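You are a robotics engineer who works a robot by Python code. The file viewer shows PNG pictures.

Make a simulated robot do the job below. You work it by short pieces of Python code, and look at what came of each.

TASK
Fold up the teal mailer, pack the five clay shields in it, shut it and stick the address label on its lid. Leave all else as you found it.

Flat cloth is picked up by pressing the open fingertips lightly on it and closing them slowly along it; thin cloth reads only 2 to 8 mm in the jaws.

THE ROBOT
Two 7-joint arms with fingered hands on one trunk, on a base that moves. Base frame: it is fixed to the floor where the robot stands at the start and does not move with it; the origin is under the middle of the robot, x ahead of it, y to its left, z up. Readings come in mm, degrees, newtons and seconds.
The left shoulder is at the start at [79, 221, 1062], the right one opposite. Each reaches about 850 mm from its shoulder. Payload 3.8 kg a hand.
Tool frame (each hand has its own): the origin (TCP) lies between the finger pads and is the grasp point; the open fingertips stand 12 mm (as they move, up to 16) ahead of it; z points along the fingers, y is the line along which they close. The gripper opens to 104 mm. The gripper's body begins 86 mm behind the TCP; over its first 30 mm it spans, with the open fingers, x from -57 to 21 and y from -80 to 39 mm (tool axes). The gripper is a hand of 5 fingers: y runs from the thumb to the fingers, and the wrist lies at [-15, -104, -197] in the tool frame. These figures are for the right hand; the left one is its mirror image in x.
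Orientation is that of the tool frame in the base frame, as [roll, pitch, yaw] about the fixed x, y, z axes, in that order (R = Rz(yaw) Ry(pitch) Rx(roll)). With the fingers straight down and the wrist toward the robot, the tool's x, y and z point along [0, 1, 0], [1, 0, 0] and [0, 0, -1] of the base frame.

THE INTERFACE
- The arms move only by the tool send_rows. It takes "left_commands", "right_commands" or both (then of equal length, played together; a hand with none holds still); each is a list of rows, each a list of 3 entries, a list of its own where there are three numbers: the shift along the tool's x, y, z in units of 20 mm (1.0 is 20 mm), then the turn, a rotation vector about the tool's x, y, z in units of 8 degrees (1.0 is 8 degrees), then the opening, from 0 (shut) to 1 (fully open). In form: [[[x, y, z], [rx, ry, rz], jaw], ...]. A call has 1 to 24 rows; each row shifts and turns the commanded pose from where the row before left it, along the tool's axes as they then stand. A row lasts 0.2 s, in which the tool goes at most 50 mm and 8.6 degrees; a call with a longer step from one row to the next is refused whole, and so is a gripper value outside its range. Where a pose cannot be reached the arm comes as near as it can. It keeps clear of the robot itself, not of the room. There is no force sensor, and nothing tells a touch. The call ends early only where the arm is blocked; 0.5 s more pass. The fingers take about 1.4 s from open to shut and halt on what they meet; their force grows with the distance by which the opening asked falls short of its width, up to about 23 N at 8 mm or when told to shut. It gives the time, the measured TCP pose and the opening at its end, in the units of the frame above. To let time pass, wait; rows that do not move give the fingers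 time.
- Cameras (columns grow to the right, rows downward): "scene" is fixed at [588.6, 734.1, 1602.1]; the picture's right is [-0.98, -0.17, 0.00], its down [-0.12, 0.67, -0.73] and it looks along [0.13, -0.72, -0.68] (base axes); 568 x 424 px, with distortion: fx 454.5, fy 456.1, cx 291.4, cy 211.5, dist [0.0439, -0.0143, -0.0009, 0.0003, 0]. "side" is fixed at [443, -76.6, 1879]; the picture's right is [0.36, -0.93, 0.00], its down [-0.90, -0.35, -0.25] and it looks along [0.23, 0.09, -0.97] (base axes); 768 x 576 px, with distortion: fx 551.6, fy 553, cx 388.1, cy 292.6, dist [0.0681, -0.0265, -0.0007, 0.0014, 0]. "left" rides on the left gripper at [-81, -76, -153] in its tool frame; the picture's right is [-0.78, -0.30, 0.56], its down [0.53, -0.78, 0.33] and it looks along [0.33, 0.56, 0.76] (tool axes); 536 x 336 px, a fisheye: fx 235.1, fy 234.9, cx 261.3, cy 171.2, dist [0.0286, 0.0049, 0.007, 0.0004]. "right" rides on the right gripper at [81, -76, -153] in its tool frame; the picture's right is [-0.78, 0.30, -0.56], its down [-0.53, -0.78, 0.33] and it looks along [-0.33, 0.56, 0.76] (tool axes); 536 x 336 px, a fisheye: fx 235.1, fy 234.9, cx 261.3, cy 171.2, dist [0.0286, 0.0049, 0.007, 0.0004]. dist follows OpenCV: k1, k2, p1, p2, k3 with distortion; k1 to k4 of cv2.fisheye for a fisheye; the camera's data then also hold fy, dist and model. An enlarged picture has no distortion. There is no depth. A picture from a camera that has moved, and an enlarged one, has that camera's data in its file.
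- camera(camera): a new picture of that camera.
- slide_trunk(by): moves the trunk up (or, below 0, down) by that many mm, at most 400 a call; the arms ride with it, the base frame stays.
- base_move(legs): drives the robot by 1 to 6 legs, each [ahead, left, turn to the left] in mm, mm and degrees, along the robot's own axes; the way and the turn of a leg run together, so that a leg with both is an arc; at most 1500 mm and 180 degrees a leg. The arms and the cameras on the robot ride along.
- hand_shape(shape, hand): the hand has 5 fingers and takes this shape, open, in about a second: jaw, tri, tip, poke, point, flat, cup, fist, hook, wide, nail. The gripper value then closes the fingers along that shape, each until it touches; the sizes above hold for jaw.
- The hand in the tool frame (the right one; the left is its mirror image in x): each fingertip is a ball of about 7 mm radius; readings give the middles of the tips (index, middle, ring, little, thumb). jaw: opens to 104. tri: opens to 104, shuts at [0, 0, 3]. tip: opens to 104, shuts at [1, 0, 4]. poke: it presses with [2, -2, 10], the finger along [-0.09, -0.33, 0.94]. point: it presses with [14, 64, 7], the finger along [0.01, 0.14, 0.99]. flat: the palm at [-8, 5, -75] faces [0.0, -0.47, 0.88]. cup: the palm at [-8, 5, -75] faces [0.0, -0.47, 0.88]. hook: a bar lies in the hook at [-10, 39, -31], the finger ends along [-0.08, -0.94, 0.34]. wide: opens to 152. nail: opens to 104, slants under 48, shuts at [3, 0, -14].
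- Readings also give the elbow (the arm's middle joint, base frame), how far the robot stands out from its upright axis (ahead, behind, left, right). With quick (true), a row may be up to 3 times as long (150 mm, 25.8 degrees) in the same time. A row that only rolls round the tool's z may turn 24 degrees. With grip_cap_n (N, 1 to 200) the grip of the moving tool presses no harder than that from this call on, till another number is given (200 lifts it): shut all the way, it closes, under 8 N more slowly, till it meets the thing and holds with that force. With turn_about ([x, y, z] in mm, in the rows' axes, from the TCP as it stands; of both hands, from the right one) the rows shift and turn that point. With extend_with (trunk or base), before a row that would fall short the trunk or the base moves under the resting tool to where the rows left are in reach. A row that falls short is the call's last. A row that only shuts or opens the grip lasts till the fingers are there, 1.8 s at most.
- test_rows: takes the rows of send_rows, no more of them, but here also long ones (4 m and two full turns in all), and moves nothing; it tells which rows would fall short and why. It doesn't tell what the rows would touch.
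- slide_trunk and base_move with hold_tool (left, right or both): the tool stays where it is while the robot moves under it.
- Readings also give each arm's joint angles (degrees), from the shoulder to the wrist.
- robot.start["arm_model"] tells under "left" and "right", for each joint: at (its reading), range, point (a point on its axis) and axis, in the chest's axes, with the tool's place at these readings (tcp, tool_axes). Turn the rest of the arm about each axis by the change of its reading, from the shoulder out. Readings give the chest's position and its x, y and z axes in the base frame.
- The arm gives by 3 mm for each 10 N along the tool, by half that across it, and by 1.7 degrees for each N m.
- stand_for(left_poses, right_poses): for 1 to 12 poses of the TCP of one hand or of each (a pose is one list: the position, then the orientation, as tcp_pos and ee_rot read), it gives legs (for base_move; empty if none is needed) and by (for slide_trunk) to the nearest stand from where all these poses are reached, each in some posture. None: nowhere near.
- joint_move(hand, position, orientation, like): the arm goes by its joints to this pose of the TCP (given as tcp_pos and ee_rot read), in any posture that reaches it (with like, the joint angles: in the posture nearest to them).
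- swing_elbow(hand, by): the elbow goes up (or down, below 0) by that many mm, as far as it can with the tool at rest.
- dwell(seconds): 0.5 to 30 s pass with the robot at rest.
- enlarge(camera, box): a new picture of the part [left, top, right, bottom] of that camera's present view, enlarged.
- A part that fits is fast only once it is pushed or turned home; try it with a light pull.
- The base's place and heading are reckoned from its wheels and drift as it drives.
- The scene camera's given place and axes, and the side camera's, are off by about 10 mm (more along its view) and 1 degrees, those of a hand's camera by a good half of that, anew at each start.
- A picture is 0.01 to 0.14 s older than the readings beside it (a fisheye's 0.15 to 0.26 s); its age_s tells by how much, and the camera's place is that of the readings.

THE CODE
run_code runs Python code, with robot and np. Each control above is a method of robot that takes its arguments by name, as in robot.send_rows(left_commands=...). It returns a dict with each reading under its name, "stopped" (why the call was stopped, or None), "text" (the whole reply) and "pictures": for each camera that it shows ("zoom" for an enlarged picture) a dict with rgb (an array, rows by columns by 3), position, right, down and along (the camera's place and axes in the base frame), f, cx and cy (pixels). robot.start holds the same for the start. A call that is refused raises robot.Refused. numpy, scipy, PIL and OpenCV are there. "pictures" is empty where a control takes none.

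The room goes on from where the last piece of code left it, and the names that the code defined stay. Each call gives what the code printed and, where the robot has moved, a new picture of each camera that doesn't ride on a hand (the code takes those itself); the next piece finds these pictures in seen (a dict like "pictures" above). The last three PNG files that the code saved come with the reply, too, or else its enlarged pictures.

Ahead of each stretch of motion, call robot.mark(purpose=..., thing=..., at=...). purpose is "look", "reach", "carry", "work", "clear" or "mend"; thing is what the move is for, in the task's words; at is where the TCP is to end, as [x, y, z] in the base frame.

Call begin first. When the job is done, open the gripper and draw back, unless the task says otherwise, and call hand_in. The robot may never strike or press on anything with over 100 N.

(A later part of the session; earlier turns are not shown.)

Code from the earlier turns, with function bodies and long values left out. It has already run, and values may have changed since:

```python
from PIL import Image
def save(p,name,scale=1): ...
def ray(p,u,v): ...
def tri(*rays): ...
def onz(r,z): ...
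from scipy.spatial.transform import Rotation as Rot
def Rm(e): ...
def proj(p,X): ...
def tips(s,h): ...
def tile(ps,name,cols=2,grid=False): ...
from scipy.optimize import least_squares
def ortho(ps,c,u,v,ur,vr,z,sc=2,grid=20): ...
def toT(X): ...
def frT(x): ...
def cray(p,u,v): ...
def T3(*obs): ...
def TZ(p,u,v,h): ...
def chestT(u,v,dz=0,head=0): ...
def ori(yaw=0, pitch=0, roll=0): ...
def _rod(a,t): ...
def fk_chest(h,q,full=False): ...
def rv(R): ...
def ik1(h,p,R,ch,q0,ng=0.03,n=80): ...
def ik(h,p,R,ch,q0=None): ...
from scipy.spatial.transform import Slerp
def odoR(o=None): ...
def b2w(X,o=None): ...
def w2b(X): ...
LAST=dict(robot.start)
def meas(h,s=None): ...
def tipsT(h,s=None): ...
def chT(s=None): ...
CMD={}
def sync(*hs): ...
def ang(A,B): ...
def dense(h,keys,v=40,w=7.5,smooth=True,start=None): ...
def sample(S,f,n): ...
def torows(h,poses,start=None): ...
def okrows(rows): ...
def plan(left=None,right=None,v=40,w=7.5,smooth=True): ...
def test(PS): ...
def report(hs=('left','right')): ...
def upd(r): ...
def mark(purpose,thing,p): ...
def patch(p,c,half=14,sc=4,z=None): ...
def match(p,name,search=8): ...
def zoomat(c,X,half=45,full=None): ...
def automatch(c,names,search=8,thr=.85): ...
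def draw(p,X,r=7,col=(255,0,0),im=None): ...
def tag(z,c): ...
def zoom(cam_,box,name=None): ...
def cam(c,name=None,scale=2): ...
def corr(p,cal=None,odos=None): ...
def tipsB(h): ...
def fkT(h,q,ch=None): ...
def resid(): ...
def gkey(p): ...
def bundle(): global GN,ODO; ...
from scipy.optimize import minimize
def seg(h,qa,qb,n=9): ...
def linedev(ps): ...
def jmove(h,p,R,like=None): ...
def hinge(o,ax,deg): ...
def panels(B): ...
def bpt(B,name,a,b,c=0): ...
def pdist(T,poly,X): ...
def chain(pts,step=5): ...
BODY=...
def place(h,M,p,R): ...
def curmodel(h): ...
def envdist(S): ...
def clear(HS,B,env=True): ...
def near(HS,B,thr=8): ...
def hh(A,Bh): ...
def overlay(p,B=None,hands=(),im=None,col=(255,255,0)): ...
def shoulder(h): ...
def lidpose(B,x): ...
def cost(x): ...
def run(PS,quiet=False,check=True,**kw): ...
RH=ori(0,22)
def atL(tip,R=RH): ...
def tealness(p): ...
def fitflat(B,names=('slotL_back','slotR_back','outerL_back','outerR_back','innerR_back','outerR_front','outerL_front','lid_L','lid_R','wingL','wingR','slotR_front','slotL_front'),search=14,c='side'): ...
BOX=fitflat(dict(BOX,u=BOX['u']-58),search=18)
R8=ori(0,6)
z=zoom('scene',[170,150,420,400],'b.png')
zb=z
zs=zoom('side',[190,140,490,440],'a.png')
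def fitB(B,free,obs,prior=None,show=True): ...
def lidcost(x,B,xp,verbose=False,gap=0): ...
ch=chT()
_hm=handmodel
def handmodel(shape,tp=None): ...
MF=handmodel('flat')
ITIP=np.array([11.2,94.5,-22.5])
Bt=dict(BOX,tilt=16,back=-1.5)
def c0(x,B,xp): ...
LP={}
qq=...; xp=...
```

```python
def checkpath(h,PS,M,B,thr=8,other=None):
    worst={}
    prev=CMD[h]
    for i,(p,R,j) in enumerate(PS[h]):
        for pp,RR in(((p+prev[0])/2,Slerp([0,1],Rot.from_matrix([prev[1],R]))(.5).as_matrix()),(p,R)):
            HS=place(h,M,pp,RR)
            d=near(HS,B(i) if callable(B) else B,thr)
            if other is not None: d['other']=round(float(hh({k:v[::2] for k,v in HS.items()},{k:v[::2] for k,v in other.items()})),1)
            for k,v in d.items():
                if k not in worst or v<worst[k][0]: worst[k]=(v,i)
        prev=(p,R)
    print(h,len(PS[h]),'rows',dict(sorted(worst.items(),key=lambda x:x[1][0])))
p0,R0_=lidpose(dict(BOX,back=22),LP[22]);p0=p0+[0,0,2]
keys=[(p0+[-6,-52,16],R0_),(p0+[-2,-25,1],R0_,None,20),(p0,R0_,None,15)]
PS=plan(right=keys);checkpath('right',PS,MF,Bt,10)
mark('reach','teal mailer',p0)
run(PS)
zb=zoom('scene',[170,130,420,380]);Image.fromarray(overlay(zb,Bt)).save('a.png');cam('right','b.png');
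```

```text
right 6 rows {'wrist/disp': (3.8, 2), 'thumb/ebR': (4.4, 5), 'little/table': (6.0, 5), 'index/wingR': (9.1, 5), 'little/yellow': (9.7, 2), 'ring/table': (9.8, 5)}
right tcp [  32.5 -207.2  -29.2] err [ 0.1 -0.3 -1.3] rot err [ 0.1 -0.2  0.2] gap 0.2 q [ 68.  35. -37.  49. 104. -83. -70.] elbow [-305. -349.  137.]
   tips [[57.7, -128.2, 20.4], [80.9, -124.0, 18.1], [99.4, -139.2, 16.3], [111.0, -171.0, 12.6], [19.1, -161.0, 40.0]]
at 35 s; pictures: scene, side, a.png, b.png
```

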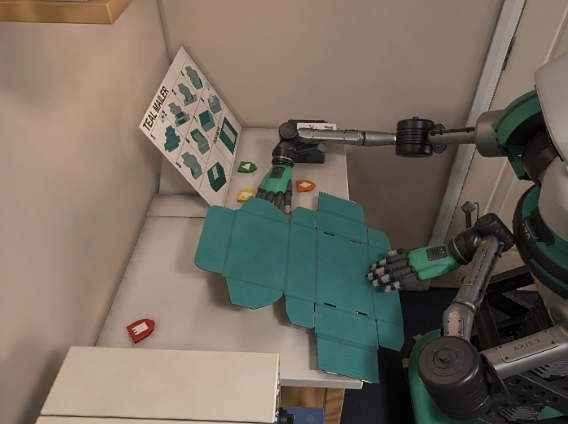

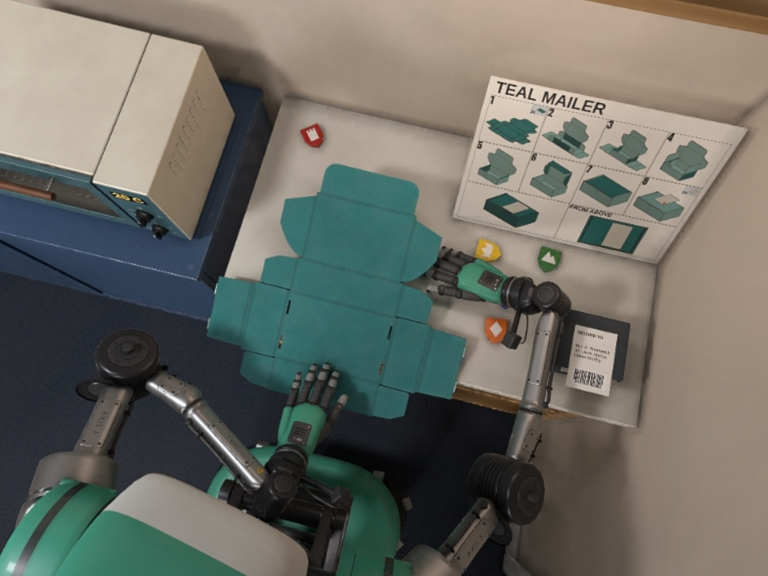

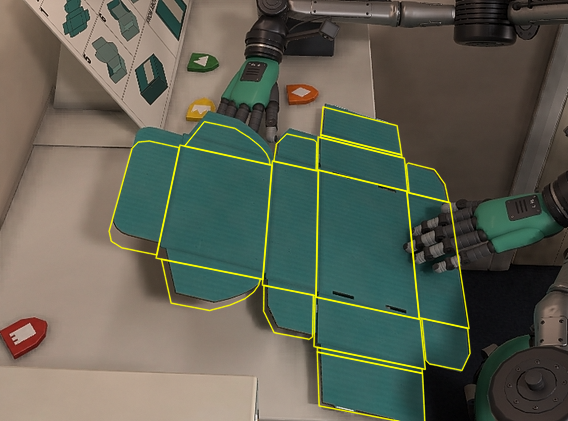

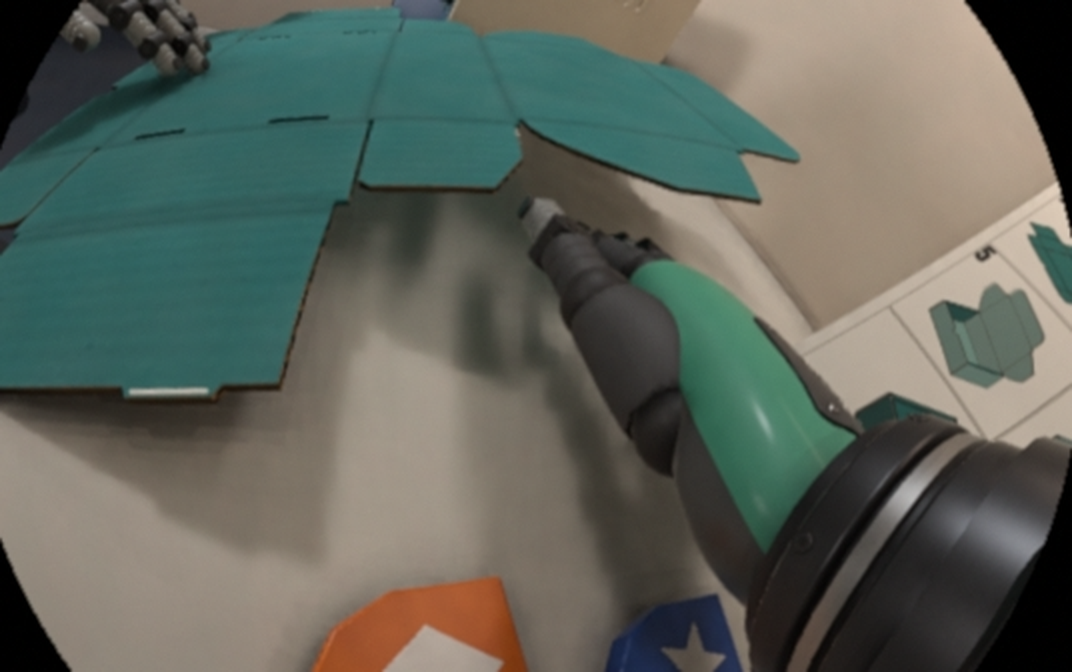

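```python
HOLDZ=-54.8
ph=np.array([-180,-25,HOLDZ])
mark('work','teal mailer',ph)
keys=[(atL((-169,0,14),R8),R8,None,6),(atL((-150,-4,30),ori(0,10)),ori(0,10)),(ph+[-4,0,34],RH),(ph+[0,0,12],RH,None,10),(ph,RH,None,5)]
run(plan(left=keys))
zb=zoom('scene',[170,130,420,380]);zs=zoom('side',[190,140,490,440]);B=dict(BOX,back=23)
Image.fromarray(overlay(zb,B)).save('a.png');Image.fromarray(overlay(zs,B)).save('b.png');cam('right','c.png');
```

```text
left tcp [-179.6  -26.1  -51.8] err [ 0.4 -1.1  3. ] rot err [ 0.  -1.1  0. ] gap 0.0 q [  84.   15. -109.  122.    4. -105.  110.] elbow [-249.  294.  152.]
   tips [[-99.5, -38.6, 10.3], [-88.9, -15.3, 11.1], [-98.7, 6.5, 10.2], [-124.8, 28.3, 12.3], [-146.5, -66.2, 13.2]]
at 38 s; pictures: scene, side, a.png, b.png, c.png
```

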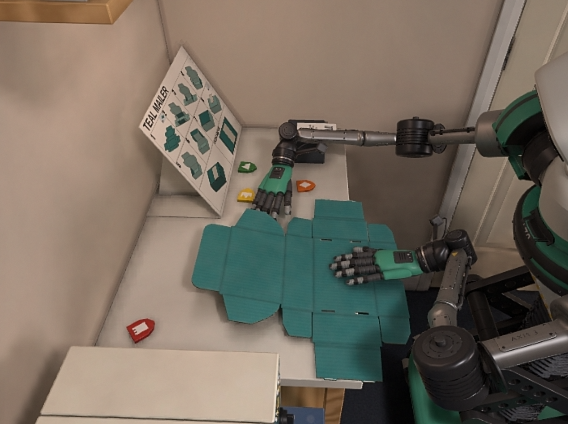

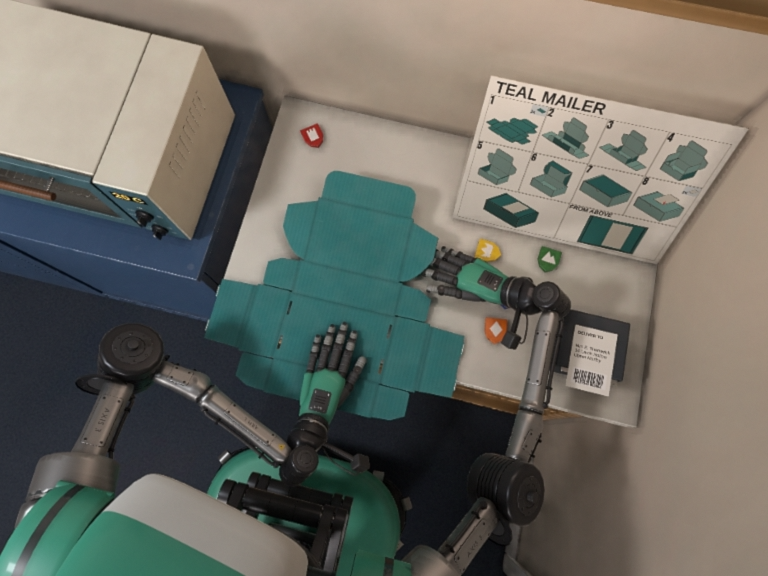

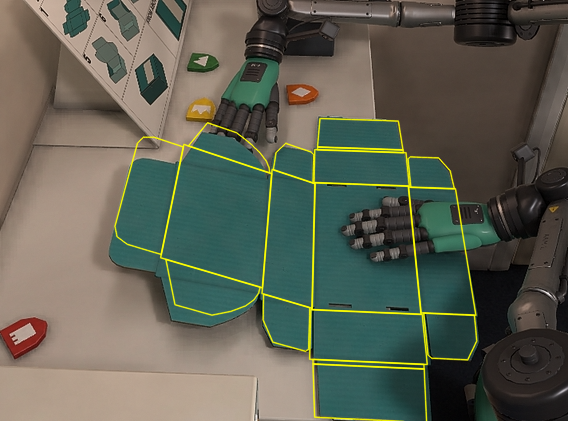

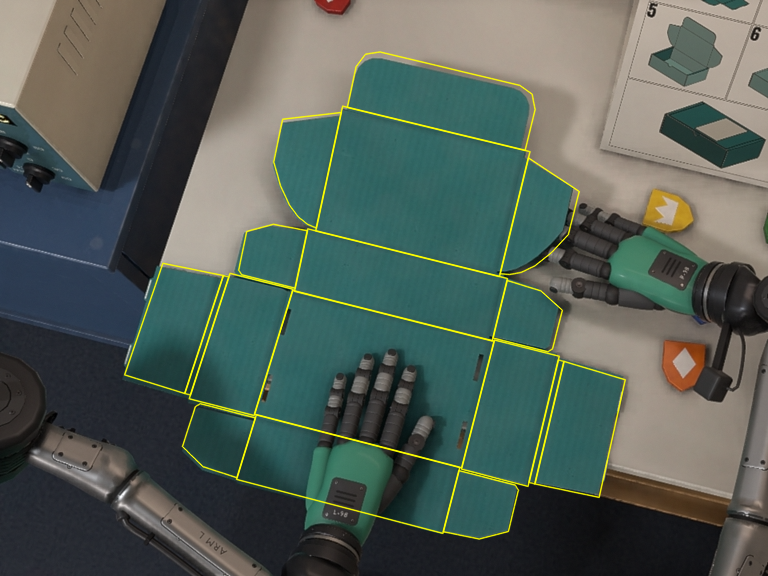

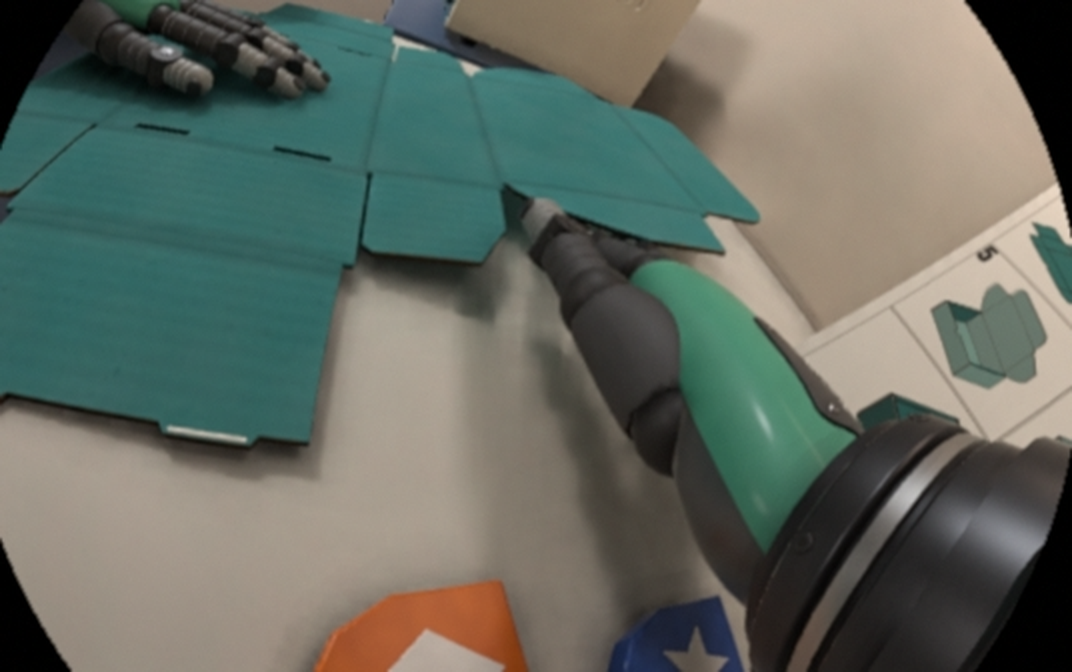

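```python
rc=cam('right')
obs=[(zb,'wingL',236.5,155,170,320),(zb,'wingL',192,155,210,326),(zb,'lid',263.5,97.5,157,275),(zs,'wingL',236.5,155,283,120),(zs,'wingR',236.5,-155,573,192),(zs,'lid',263.5,97.5,344,108),(zs,'lid',263.5,-97.5,527,154),
(rc,'wingR',236.5,-155,724/2,251/2),(rc,'ebR',115.5,-168,482/2,262/2),(rc,'inR',61,-247.5,309/2,443/2),(rc,'outR',68,-176.5,354/2,265/2),(rc,'base',66.7,-106.5,370/2,174/2),(rc,'back',133.5,-104,504/2,186/2),(rc,'base',35,-102,302/2,153/2),(rc,'base',-35,-102,162/2,129/2),
(zs,'base',35,-102,478,367),(zs,'base',-35,-102,461,436),(zs,'base',35,102,287,321),(zs,'base',-35,102,267,390),(zb,'base',35,102,340,306),(zb,'base',-35,102,397,308)]
B=fitB(dict(BOX,back=15),['u','v','yaw','tilt','back','lid','wingR'],obs)
Image.fromarray(overlay(zb,B)).save('a.png');Image.fromarray(overlay(zs,B)).save('b.png')
print(near(place('right',MF,*meas('right')),B,8))
```

```text
{'u': -112.8, 'v': -0.5, 'yaw': 0.4, 'tilt': 3.6, 'back': 8.1, 'lid': 1.7, 'wingR': 10.7} res [ 0.8 -0.5 -1.5 -0.2 -2.4  0.1  0.2  2.   0.7 -5.2 -1.5  0.9 -1.5 -3.7
  0.3  0.2 -0.7 -0.4 -0.2 -0.8 -0.6  0.1 -2.6 -0.6 -1.4  0.1 -0.7  1.
 -0.3  1.4  0.9  0.5  1.7 -1.3 -1.   0.6  0.7 -2.4 -0.5  0.1 -0.8  2.4]
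{'index/wingR': -1.5, 'middle/wingR': 1.4, 'little/table': 4.6}
at 38 s; pictures: a.png, b.png
```

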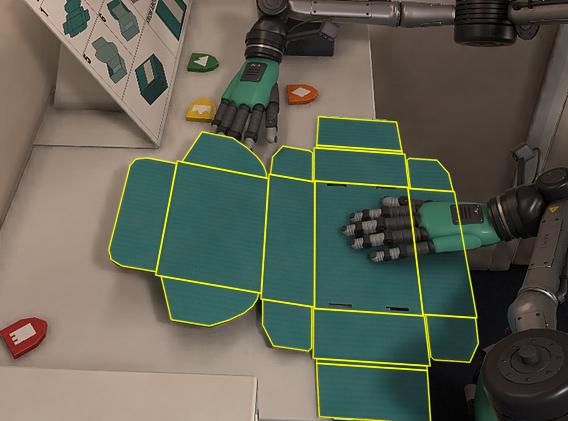

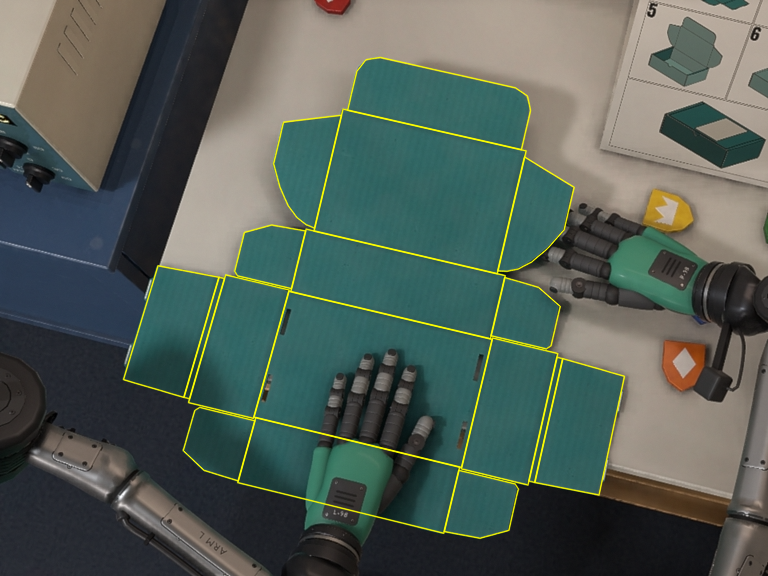

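```python
ph=np.array([-154,-27,HOLDZ-4]);RH=ori(0,21)
mark('work','teal mailer',ph)
keys=[(CMD['left'][0]+[2,0,26],None,None,12),(ph+[-4,0,36],RH),(ph+[0,0,14],RH,None,10),(ph,RH,None,5)]
run(plan(left=keys))
zb=zoom('scene',[170,130,420,380]);zs=zoom('side',[190,140,490,440]);B=dict(B,tilt=0,back=13,wingR=16)
Image.fromarray(overlay(zb,B)).save('a.png');Image.fromarray(overlay(zs,B)).save('b.png');rc=cam('right');Image.fromarray(overlay(rc,B)).resize((1072,672),Image.LANCZOS).save('c.png')
```

```text
left tcp [-151.   -27.2  -54.7] err [ 3.  -0.2  4.1] rot err [-0.2 -1.9  0.3] gap 0.0 q [  84.   16. -108.  119.    5. -100.  108.] elbow [-252.  300.  160.]
   tips [[-72.0, -37.6, 8.3], [-60.0, -15.5, 9.4], [-70.9, 6.2, 7.7], [-94.4, 28.1, 9.0], [-117.4, -66.9, 10.3]]
at 40 s; pictures: scene, side, a.png, b.png, c.png
```

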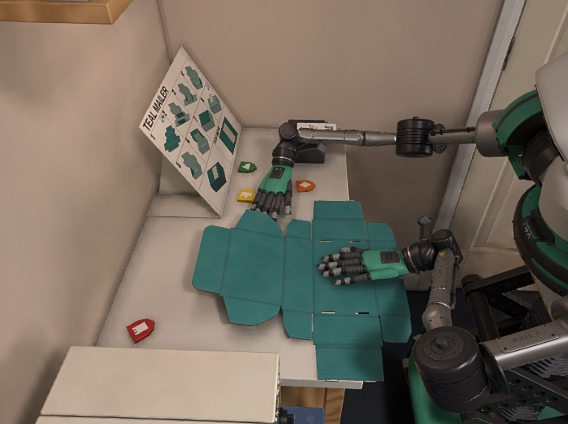

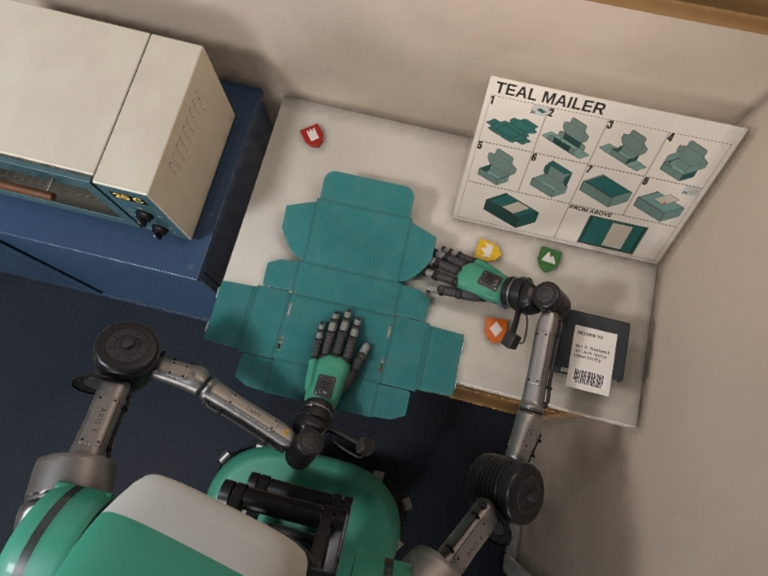

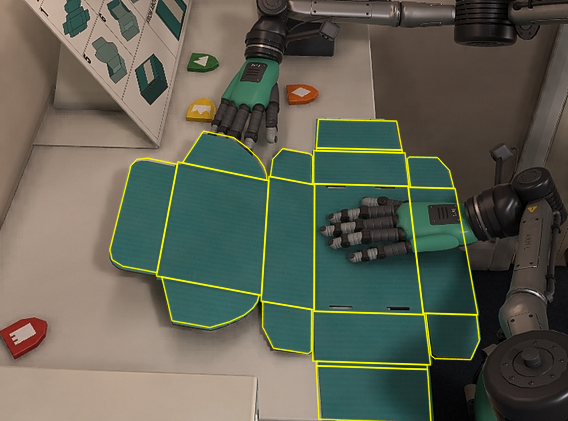

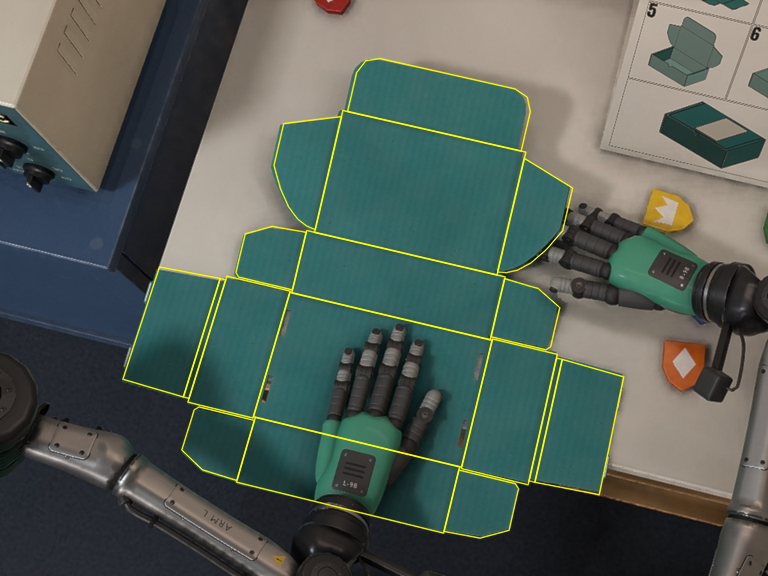

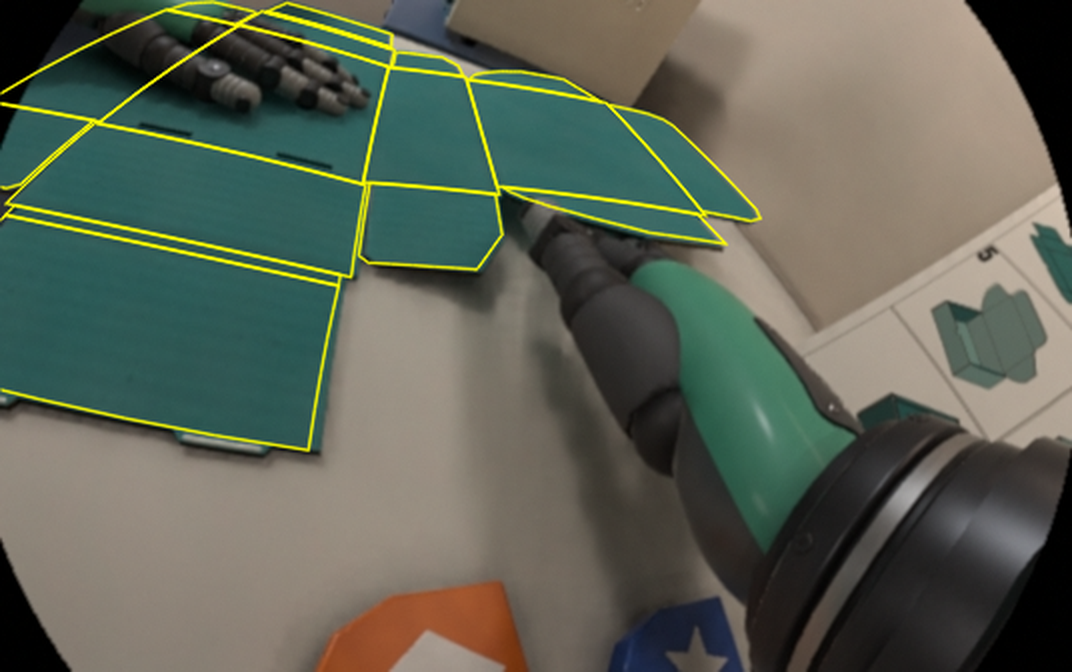

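```python
BOX=dict(B,u=-113.5,lid=1,wingR=0,back=0)
def lidcost2(x,B,xp,verbose=False):
    p,R=lidpose(B,x);HS=place('right',MF,p,R);PN=panels(B);c=0
    S=np.vstack([HS['index'],HS['middle'],HS['ring']])
    d=np.minimum(np.minimum(pdist(*PN['lid'],S[:,:3]),pdist(*PN['back'],S[:,:3])),pdist(*PN['wingR'],S[:,:3]))-S[:,3]
    T=PN['lid'][0];Lc=(S[:,:3]-T[:3,3])@T[:3,:3]
    wts=np.exp(-(d-d.min())/1.0);wts/=wts.sum();cp=wts@Lc
    c+=3*(d.min())**2+2*max(0,8-x[2])**2
    s=cp[0]-66.7;ratio=max(0,-cp[1]-92)/s
    c+=900*ratio**2+300*(max(0,s-58)/s)**2*0.6+.05*max(0,x[1]+70)**2
    for k in('thumb','palm','wrist','cam','little'):
        for n in('lid','wingR','ebR','back','tuck','outR','inR'): c+=.5*max(0,7-(pdist(*PN[n],HS[k][:,:3])-HS[k][:,3]).min())**2
    for n in('ebR','outR','inR'): c+=.5*max(0,7-(pdist(*PN[n],S[:,:3])-S[:,3]).min())**2
    A=np.vstack(list(HS.values()));E=envdist(A)
    c+=1*max(0,4-E['table'].min())**2+sum(.5*max(0,12-E[n].min())**2 for n in('card','yellow','shields','disp'))
    wr=p+R@np.array([-15,-104,-197]);dd=np.linalg.norm(wr-shoulder('right'));c+=.05*max(0,dd-598)**2
    c+=.01*((x[3:]-xp[3:])**2).sum()+.002*((x[:2]-xp[:2])**2).sum()
    if verbose: return round(c),np.round(cp),round(dd),near(HS,B,6)
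    return c
LP={};qq=LAST['right_joint angles'];xp=np.array([168,-100,10,74,22,11.]);LPOSE={}
for th,wg in((19,20),(27,16),(37,12),(48,8),(60,6),(75,4),(90,4),(105,4),(120,4),(135,4)):
    B=dict(BOX,back=th,wingR=wg)
    o=minimize(lidcost2,xp,args=(B,xp),method='Powell',options={'xtol':.1,'ftol':1e-4});xp=o.x;LP[th]=xp
    p,R=lidpose(B,xp);LPOSE[th]=(p,R);qq,e,pts,mg=ik('right',p,R,ch,qq)
    print(th,xp,lidcost2(xp,B,xp,True),np.round(qq),np.round(e,1),np.round(p+R@ITIP))
```

```text
19 [141.  -99.    7.9  84.9  22.    7.5] (113, array([ 143., -115.,   -2.]), 604, {'index/wingR': -1.3, 'index/lid': -0.5, 'index/back': 1.1, 'index/ebR': 2.3, 'middle/wingR': 3.2, 'little/table': 3.5, 'thumb/ebR': 4.3, 'middle/lid': 5.0}) [ 70.  28. -35.  39. 103. -90. -84.] [0. 0.] [ 27. -99.  18.]
27 [ 135.6 -106.8    8.1   86.8   21.7    7. ] (106, array([ 136., -111.,   -7.]), 604, {'index/ebR': -1.2, 'index/back': -0.1, 'index/wingR': 1.7, 'index/lid': 3.8}) [ 71.  29. -37.  39. 105. -92. -85.] [0. 0.] [  19. -106.   25.]
37 [ 134.4 -106.6    8.4   89.    23.7    5.5] (103, array([ 135., -111.,   -7.]), 604, {'index/ebR': -0.9, 'index/back': -0.0, 'index/wingR': 1.7, 'index/lid': 3.9}) [ 72.  29. -36.  39. 106. -93. -87.] [0. 0.] [  13. -106.   35.]
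48 [ 133.6 -106.2    8.5   91.5   25.8    5.3] (97, array([ 135., -110.,   -8.]), 606, {'index/ebR': -0.2, 'index/back': 0.0, 'index/wingR': 1.7, 'index/lid': 3.7}) [ 72.  29. -36.  38. 108. -96. -89.] [0. 0.] [   5. -106.   45.]
60 [137.7 -70.3   9.   90.8  31.7  30.3] (17, array([142., -95.,  -9.]), 608, {'index/lid': -0.2, 'index/wingR': -0.1, 'index/back': 1.5}) [  70.   25.  -36.   36.  113. -101.  -67.] [0. 0.] [ -3. -70.  58.]
75 [133.1 -70.1   8.5  91.9  28.5  24.9] (8, array([137., -85., -10.]), 592, {'index/back': -0.0, 'index/lid': -0.0, 'index/wingR': 1.1, 'index/ebR': 5.3, 'thumb/wingR': 5.6}) [ 68.  30. -39.  47. 115. -98. -67.] [0. 0.] [-21. -70.  63.]
90 [137.1 -82.2   8.6  93.2  31.2  14.6] (8, array([139., -90.,  -9.]), 573, {'index/lid': 0.1, 'index/back': 0.8, 'index/wingR': 1.2, 'index/ebR': 5.5}) [ 62.  34. -34.  57. 116. -95. -73.] [0. 0.] [-38. -82.  72.]
105 [124.7 -84.1   8.7  92.6  25.2   6.7] (11, array([126., -89., -10.]), 548, {'index/back': 0.3, 'index/lid': 2.9, 'index/ebR': 2.9, 'index/wingR': 4.6, 'thumb/wingR': 5.5, 'thumb/ebR': 5.9}) [ 59.  40. -35.  68. 113. -89. -76.] [0. 0.] [-53. -84.  60.]
120 [126.  -89.3   8.7  95.1  25.6  -4.8] (10, array([127., -93.,  -9.]), 531, {'index/back': 0.3, 'index/lid': 2.9, 'index/ebR': 3.2, 'index/wingR': 4.9, 'thumb/wingR': 5.5, 'thumb/ebR': 5.8}) [ 54.  41. -30.  74. 112. -87. -85.] [0. 0.] [-68. -90.  57.]
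135 [124.8 -90.9   8.5 108.1  17.8   3.2] (0, array([125., -91.,  -9.]), 567, {'index/back': 0.1, 'index/lid': 3.7}) [ 74.  39. -54.  60. 117. -97. -89.] [0. 0.] [-81. -91.  48.]
at 40 s; pictures: none, as the robot has not moved
```

```python
TH=[19,27,37,48,60,75,90,105,120,135]
XS=np.array([[143,-99,8,84,22,8],[141,-92,8.3,85,24,13],[139,-86,8.5,87,26,18],[137,-80,8.5,89,28,22],[135,-76,8.5,91,28,23],[131,-74,8.5,93,26,22],[128,-76,8.5,95,24,19],[126,-80,8.5,98,23,15],[125,-84,8.5,102,21,11],[125,-88,8.5,107,18,6]],float)
def arcB(th): return lidpose(dict(BOX,back=th,lid=0),np.array([np.interp(th,TH,XS[:,i]) for i in range(6)]))
qq=LAST['right_joint angles']
for th,wg in zip(TH,(20,16,12,8,6,4,4,4,4,4)):
    p,R=arcB(th);qq,e,pts,mg=ik('right',p,R,ch,qq);print(th,near(place('right',MF,p,R),dict(BOX,back=th,lid=0,wingR=wg),7),np.round(qq),np.round(e,1),int(hh(place('right',MF,p,R),place('left',MF,*meas('left')))))
```

```text
19 {'index/wingR': -1.5, 'index/lid': -0.4, 'index/back': 2.7, 'middle/wingR': 3.1, 'little/table': 3.2, 'index/ebR': 4.0, 'thumb/ebR': 4.5, 'middle/lid': 5.0} [ 70.  28. -35.  40. 103. -90. -83.] [0. 0.] 104
27 {'index/wingR': -3.6, 'index/lid': -2.2, 'index/back': 1.2, 'index/ebR': 3.1, 'middle/wingR': 5.6, 'little/table': 5.9, 'thumb/ebR': 6.9} [ 71.  27. -35.  37. 104. -93. -80.] [0. 0.] 98
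37 {'index/wingR': -3.8, 'index/lid': -2.9, 'index/back': 0.9, 'index/ebR': 2.8} [ 73.  25. -36.  33. 106. -96. -78.] [0. 0.] 92
48 {'index/wingR': -2.8, 'index/lid': -2.6, 'index/back': 0.5, 'index/ebR': 3.0} [ 73.  25. -36.  34. 109. -99. -75.] [0. 0.] 85
60 {'index/wingR': -1.3, 'index/lid': -1.2, 'index/back': 0.1, 'index/ebR': 3.9} [ 72.  27. -39.  38. 112. -99. -72.] [0. 0.] 79
75 {'index/back': -0.0, 'index/lid': 0.2, 'index/wingR': 0.9, 'index/ebR': 4.2, 'thumb/wingR': 6.4, 'thumb/ebR': 6.7} [ 71.  30. -42.  45. 115. -99. -71.] [0. 0.] 70
90 {'index/back': 0.0, 'thumb/wingR': 1.2, 'index/lid': 1.5, 'index/wingR': 3.5, 'index/ebR': 5.4, 'thumb/ebR': 6.4} [ 71.  33. -45.  52. 116. -98. -72.] [0. 0.] 63
105 {'thumb/wingR': -3.3, 'index/back': -0.0, 'index/lid': 2.8, 'thumb/ebR': 5.6, 'index/wingR': 5.7, 'index/ebR': 6.4} [ 70.  36. -47.  56. 117. -97. -75.] [0. 0.] 56
120 {'thumb/wingR': -3.7, 'index/back': -0.0, 'index/lid': 3.5, 'thumb/ebR': 6.3} [ 72.  37. -50.  58. 118. -97. -80.] [0. 0.] 47
135 {'index/back': -0.0, 'index/lid': 3.5, 'thumb/wingR': 4.4} [ 74.  39. -54.  60. 118. -97. -86.] [0. 0.] 38
at 40 s; pictures: none, as the robot has not moved
```

```python
XS[6]=[127,-78,8.5,97,23,15];XS[7]=[125,-82,8.5,102,21,10];XS[8]=[124,-85,8.5,106,19,6];XS[9]=[124,-88,8.5,109,17,3]
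for th in(90,105,120): print(th,near(place('right',MF,*arcB(th)),dict(BOX,back=th,lid=0,wingR=4),7))
mark('work','teal mailer',arcB(115)[0])
keys=[arcB(th) for th in(19,27,37,48,60)]
run(plan(right=keys,v=10,w=4))
def look(B,boxs=([170,100,420,350],[190,140,490,440]),hand='right'):
    global zb,zs,rc
    zb=zoom('scene',boxs[0]);zs=zoom('side',boxs[1])
    Image.fromarray(overlay(zb,B)).resize((852,632),Image.LANCZOS).save('a.png');Image.fromarray(overlay(zs,B)).save('b.png')
    if hand: rc=cam(hand);Image.fromarray(overlay(rc,B)).resize((1072,672),Image.LANCZOS).save('c.png')
look(dict(BOX,back=60,lid=0,wingR=6));report(('left',))
```

```text
90 {'index/back': -0.0, 'index/lid': 2.0, 'thumb/wingR': 2.3, 'index/wingR': 3.5, 'thumb/ebR': 4.6, 'index/ebR': 5.0}
105 {'thumb/wingR': -1.8, 'index/back': -0.0, 'thumb/ebR': 3.5, 'index/lid': 3.5, 'index/wingR': 6.6}
120 {'index/back': -0.0, 'thumb/wingR': 0.3, 'thumb/ebR': 3.9, 'index/lid': 4.2}
right tcp [ -16.7 -148.7   -8.7] err [ 1.7  0.2 -1.1] rot err [ 0.2  0.3 -0.2] gap 0.2 q [  71.   26.  -36.   37.  109. -100.  -72.] elbow [-276. -307.  137.]
   tips [[-0.7, -75.1, 62.6], [15.5, -64.8, 45.7], [38.5, -73.3, 40.7], [56.8, -99.2, 28.4], [-27.3, -121.1, 70.3]]
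left tcp [-150.5  -25.5  -52.3] err [3.5 1.5 6.5] rot err [-0.4 -2.4  0.8] gap 0.0 q [  84.   16. -108.  119.    5. -101.  109.] elbow [-250.  298.  159.]
   tips [[-71.7, -35.9, 7.7], [-61.3, -12.8, 8.3], [-71.7, 7.8, 7.7], [-96.6, 30.5, 9.6], [-115.9, -64.0, 13.8]]
at 43 s; pictures: scene, side, a.png, b.png, c.png
```

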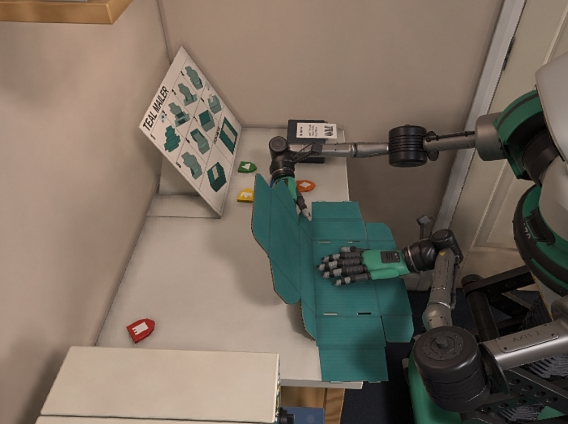

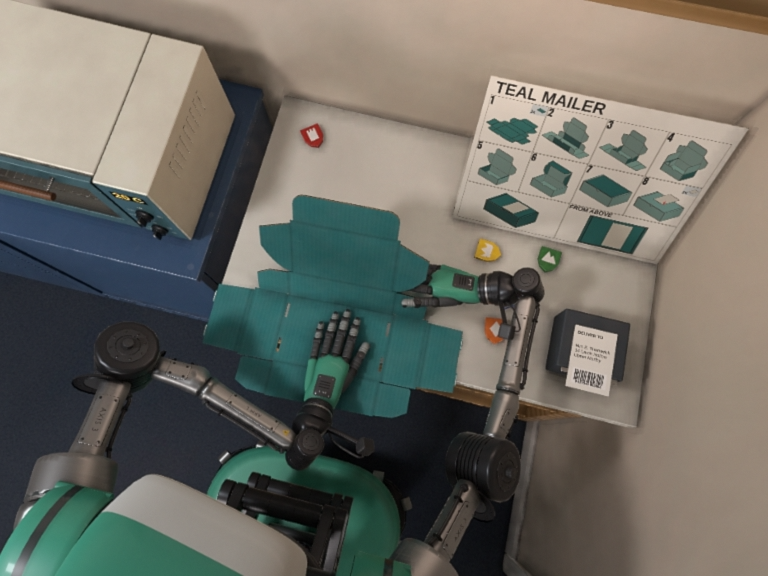

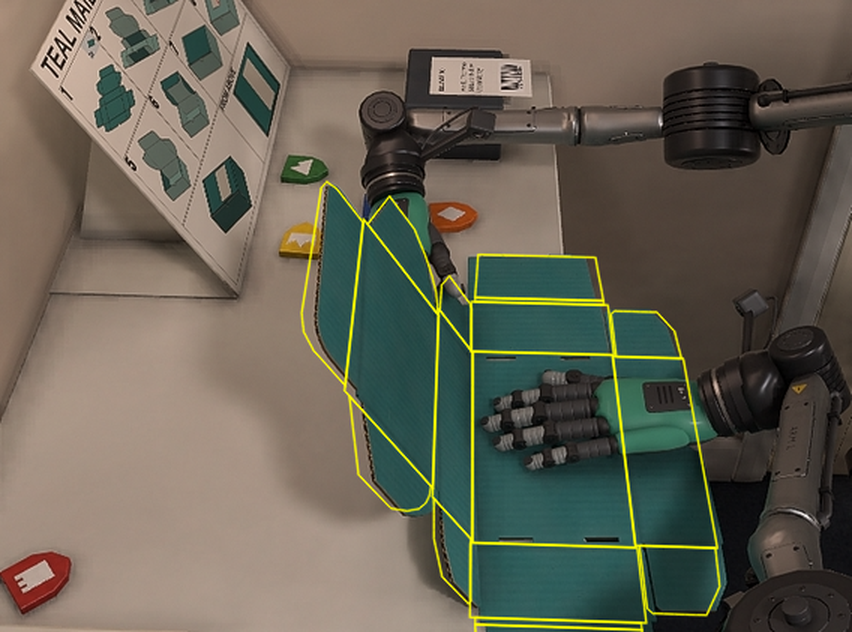

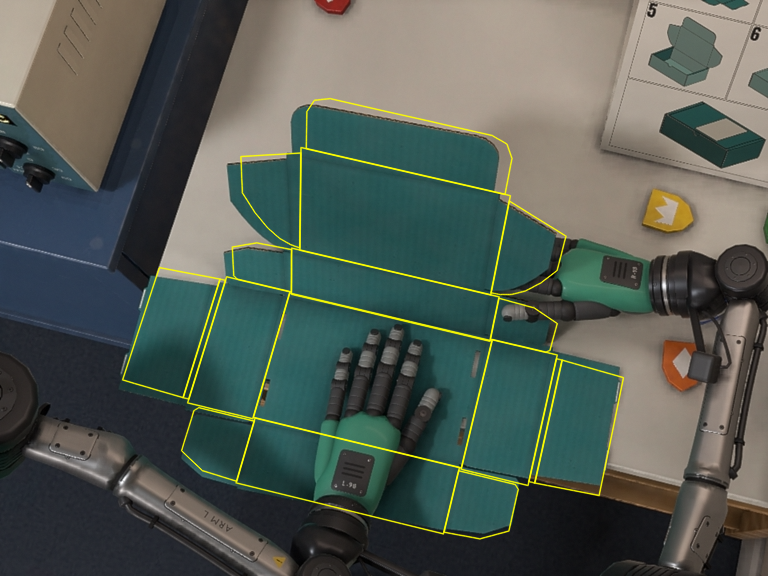

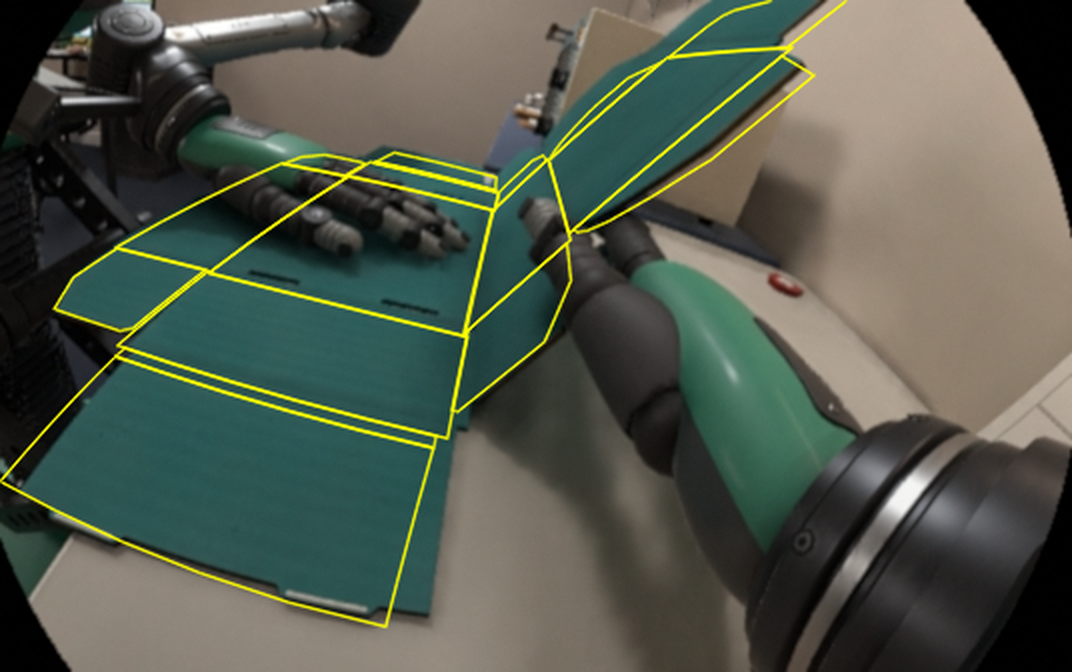

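```python
obs=[(zs,'base',35,-102,476,363),(zs,'base',-35,-102,462,431),(zs,'base',35,102,287,324),(zs,'base',-35,102,264,391),(zs,'inR',61,-247.5,619,368),(zs,'inR',-61,-247.5,599,485),(zs,'inL',61,247.5,157,276),(zs,'inL',-61,247.5,121,391),(zs,'wingL',236.5,155,229,163),(zs,'ebL',115.5,168,225,252),(rc,'inR',61,-247.5,430/2,613/2),(rc,'wingR',236.5,-155,804/2,67/2)]
B=fitB(dict(BOX,back=60,lid=0),['u','v','yaw','back','lid','wingR'],obs)
BOX=dict(BOX,u=B['u'],v=B['v'],yaw=B['yaw'])
run(plan(right=[arcB(th) for th in(68,75,90,105,112)],v=10,w=4))
look(dict(BOX,back=112,lid=0),([200,90,450,340],[190,200,490,500]));report(('left',))
```

```text
{'u': -113.3, 'v': 1.8, 'yaw': 2.6, 'back': 61.9, 'lid': -0.3, 'wingR': 8.0} res [ 0.1  0.9  0.6 -0.1 -5.2  1.7  1.7  0.6  1.2 -1.2  1.5  0.1 -5.3 -1.2
 -1.4 -2.6 -0.3 -0.2 -0.8 -0.3 -0.9  1.2  0.1 -0.1]
right tcp [ -32.8 -156.1    6.5] err [1.  0.8 3.3] rot err [ 0.3  0.  -0.7] gap 0.2 q [  71.   31.  -40.   53.  107. -102.  -82.] elbow [-290. -330.  139.]
   tips [[-54.4, -76.4, 65.5], [-37.7, -63.5, 56.0], [-13.0, -66.1, 58.3], [13.5, -87.1, 54.6], [-71.6, -127.3, 75.7]]
left tcp [-153.2  -26.7  -52.5] err [0.8 0.3 6.3] rot err [-0.2 -2.6  0.5] gap 0.0 q [  84.   16. -108.  119.    5. -101.  109.] elbow [-252.  298.  155.]
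   tips [[-74.6, -37.8, 7.7], [-63.5, -14.8, 6.0], [-74.4, 5.9, 7.9], [-99.2, 28.7, 9.7], [-119.0, -65.7, 13.6]]
at 45 s; pictures: scene, side, a.png, b.png, c.png
```

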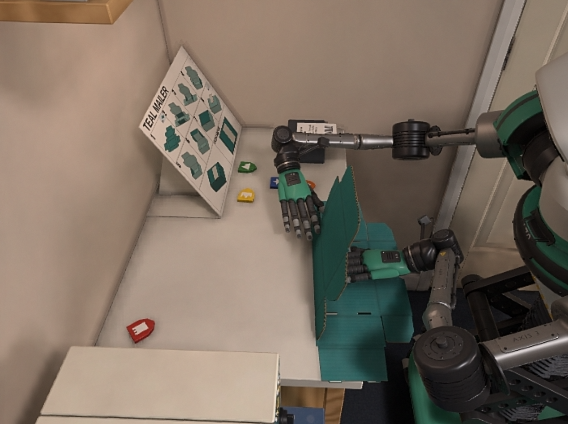

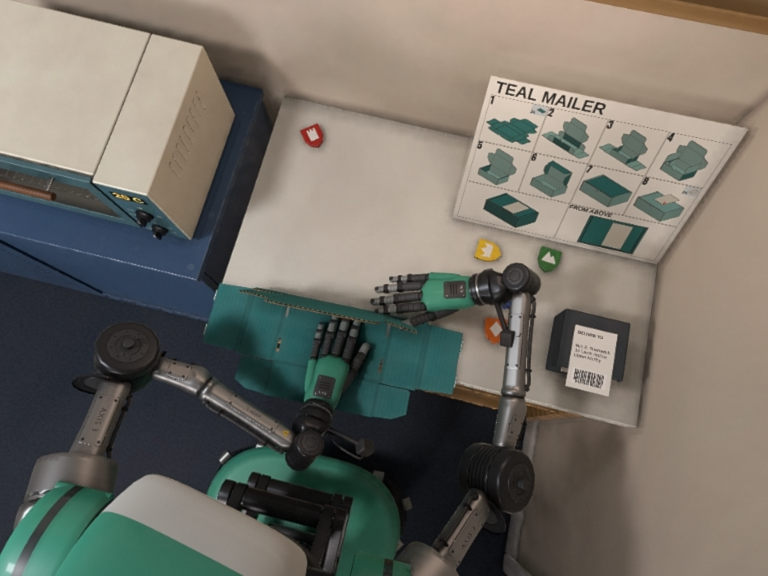

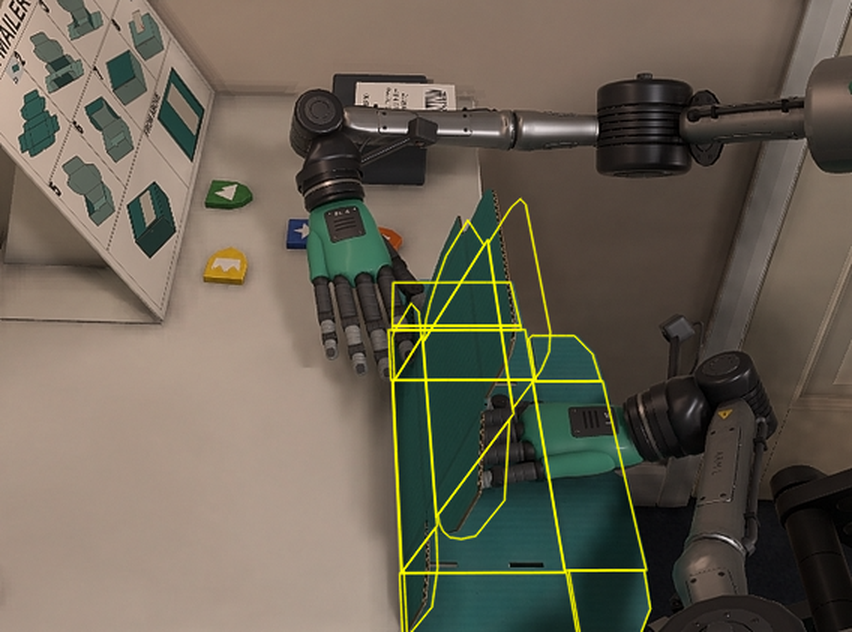

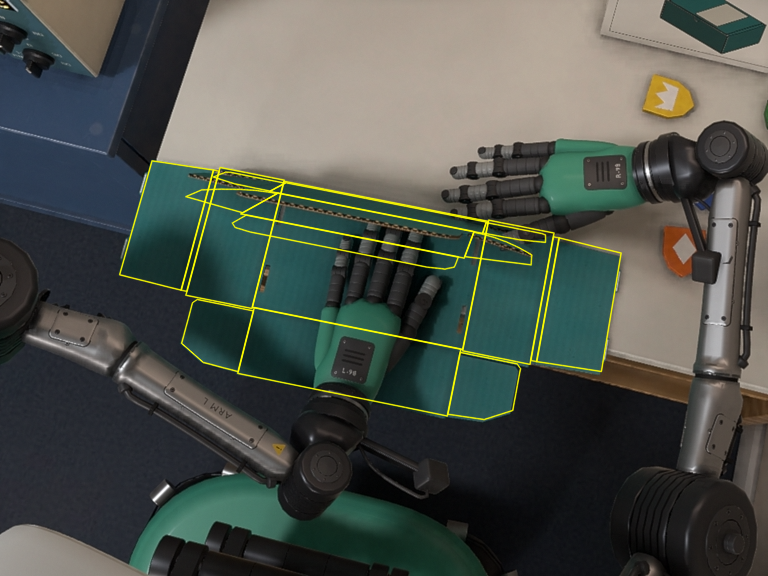

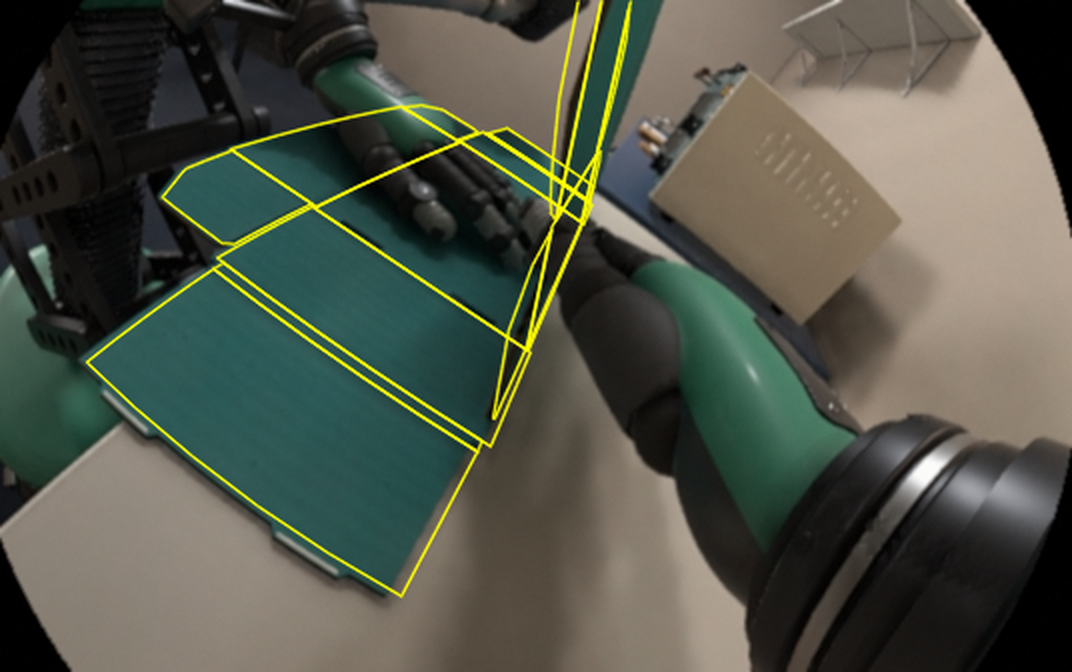

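```python
B1=fitB(dict(BOX,back=105,lid=0,wingR=0),['back','lid'],[(zb,'wingR',236.5,-155,459/1.5,216/1.5),(zb,'tuck',322,-80,491/1.5,191/1.5),(zs,'wingL',236.5,155,190,175),(zs,'tuck',324.5,0,345,217)])
run(plan(right=[arcB(th) for th in(100,85,72)],v=12,w=5))
zb=zoom('scene',[200,90,450,340],'a.png');zs=zoom('side',[190,200,490,500],'b.png');rc=cam('right','c.png')
```

```text
{'back': 110.9, 'lid': -6.4} res [-7.2 -0.9  0.5  0.5 -1.6  3.6 -0.9 -0.8]
right tcp [ -25.7 -144.8   -1. ] err [-1.  -1.4  0.5] rot err [-0.1  0.1 -0. ] gap 96.2 q [  70.   27.  -37.   44.  110. -100.  -70.] elbow [-283. -317.  135.]
   tips [[-14.1, -68.7, 61.9], [2.0, -58.0, 51.4], [25.3, -65.7, 47.1], [46.6, -90.9, 35.0], [-39.0, -115.2, 76.9]]
at 48 s; pictures: scene, side, a.png, b.png, c.png
```

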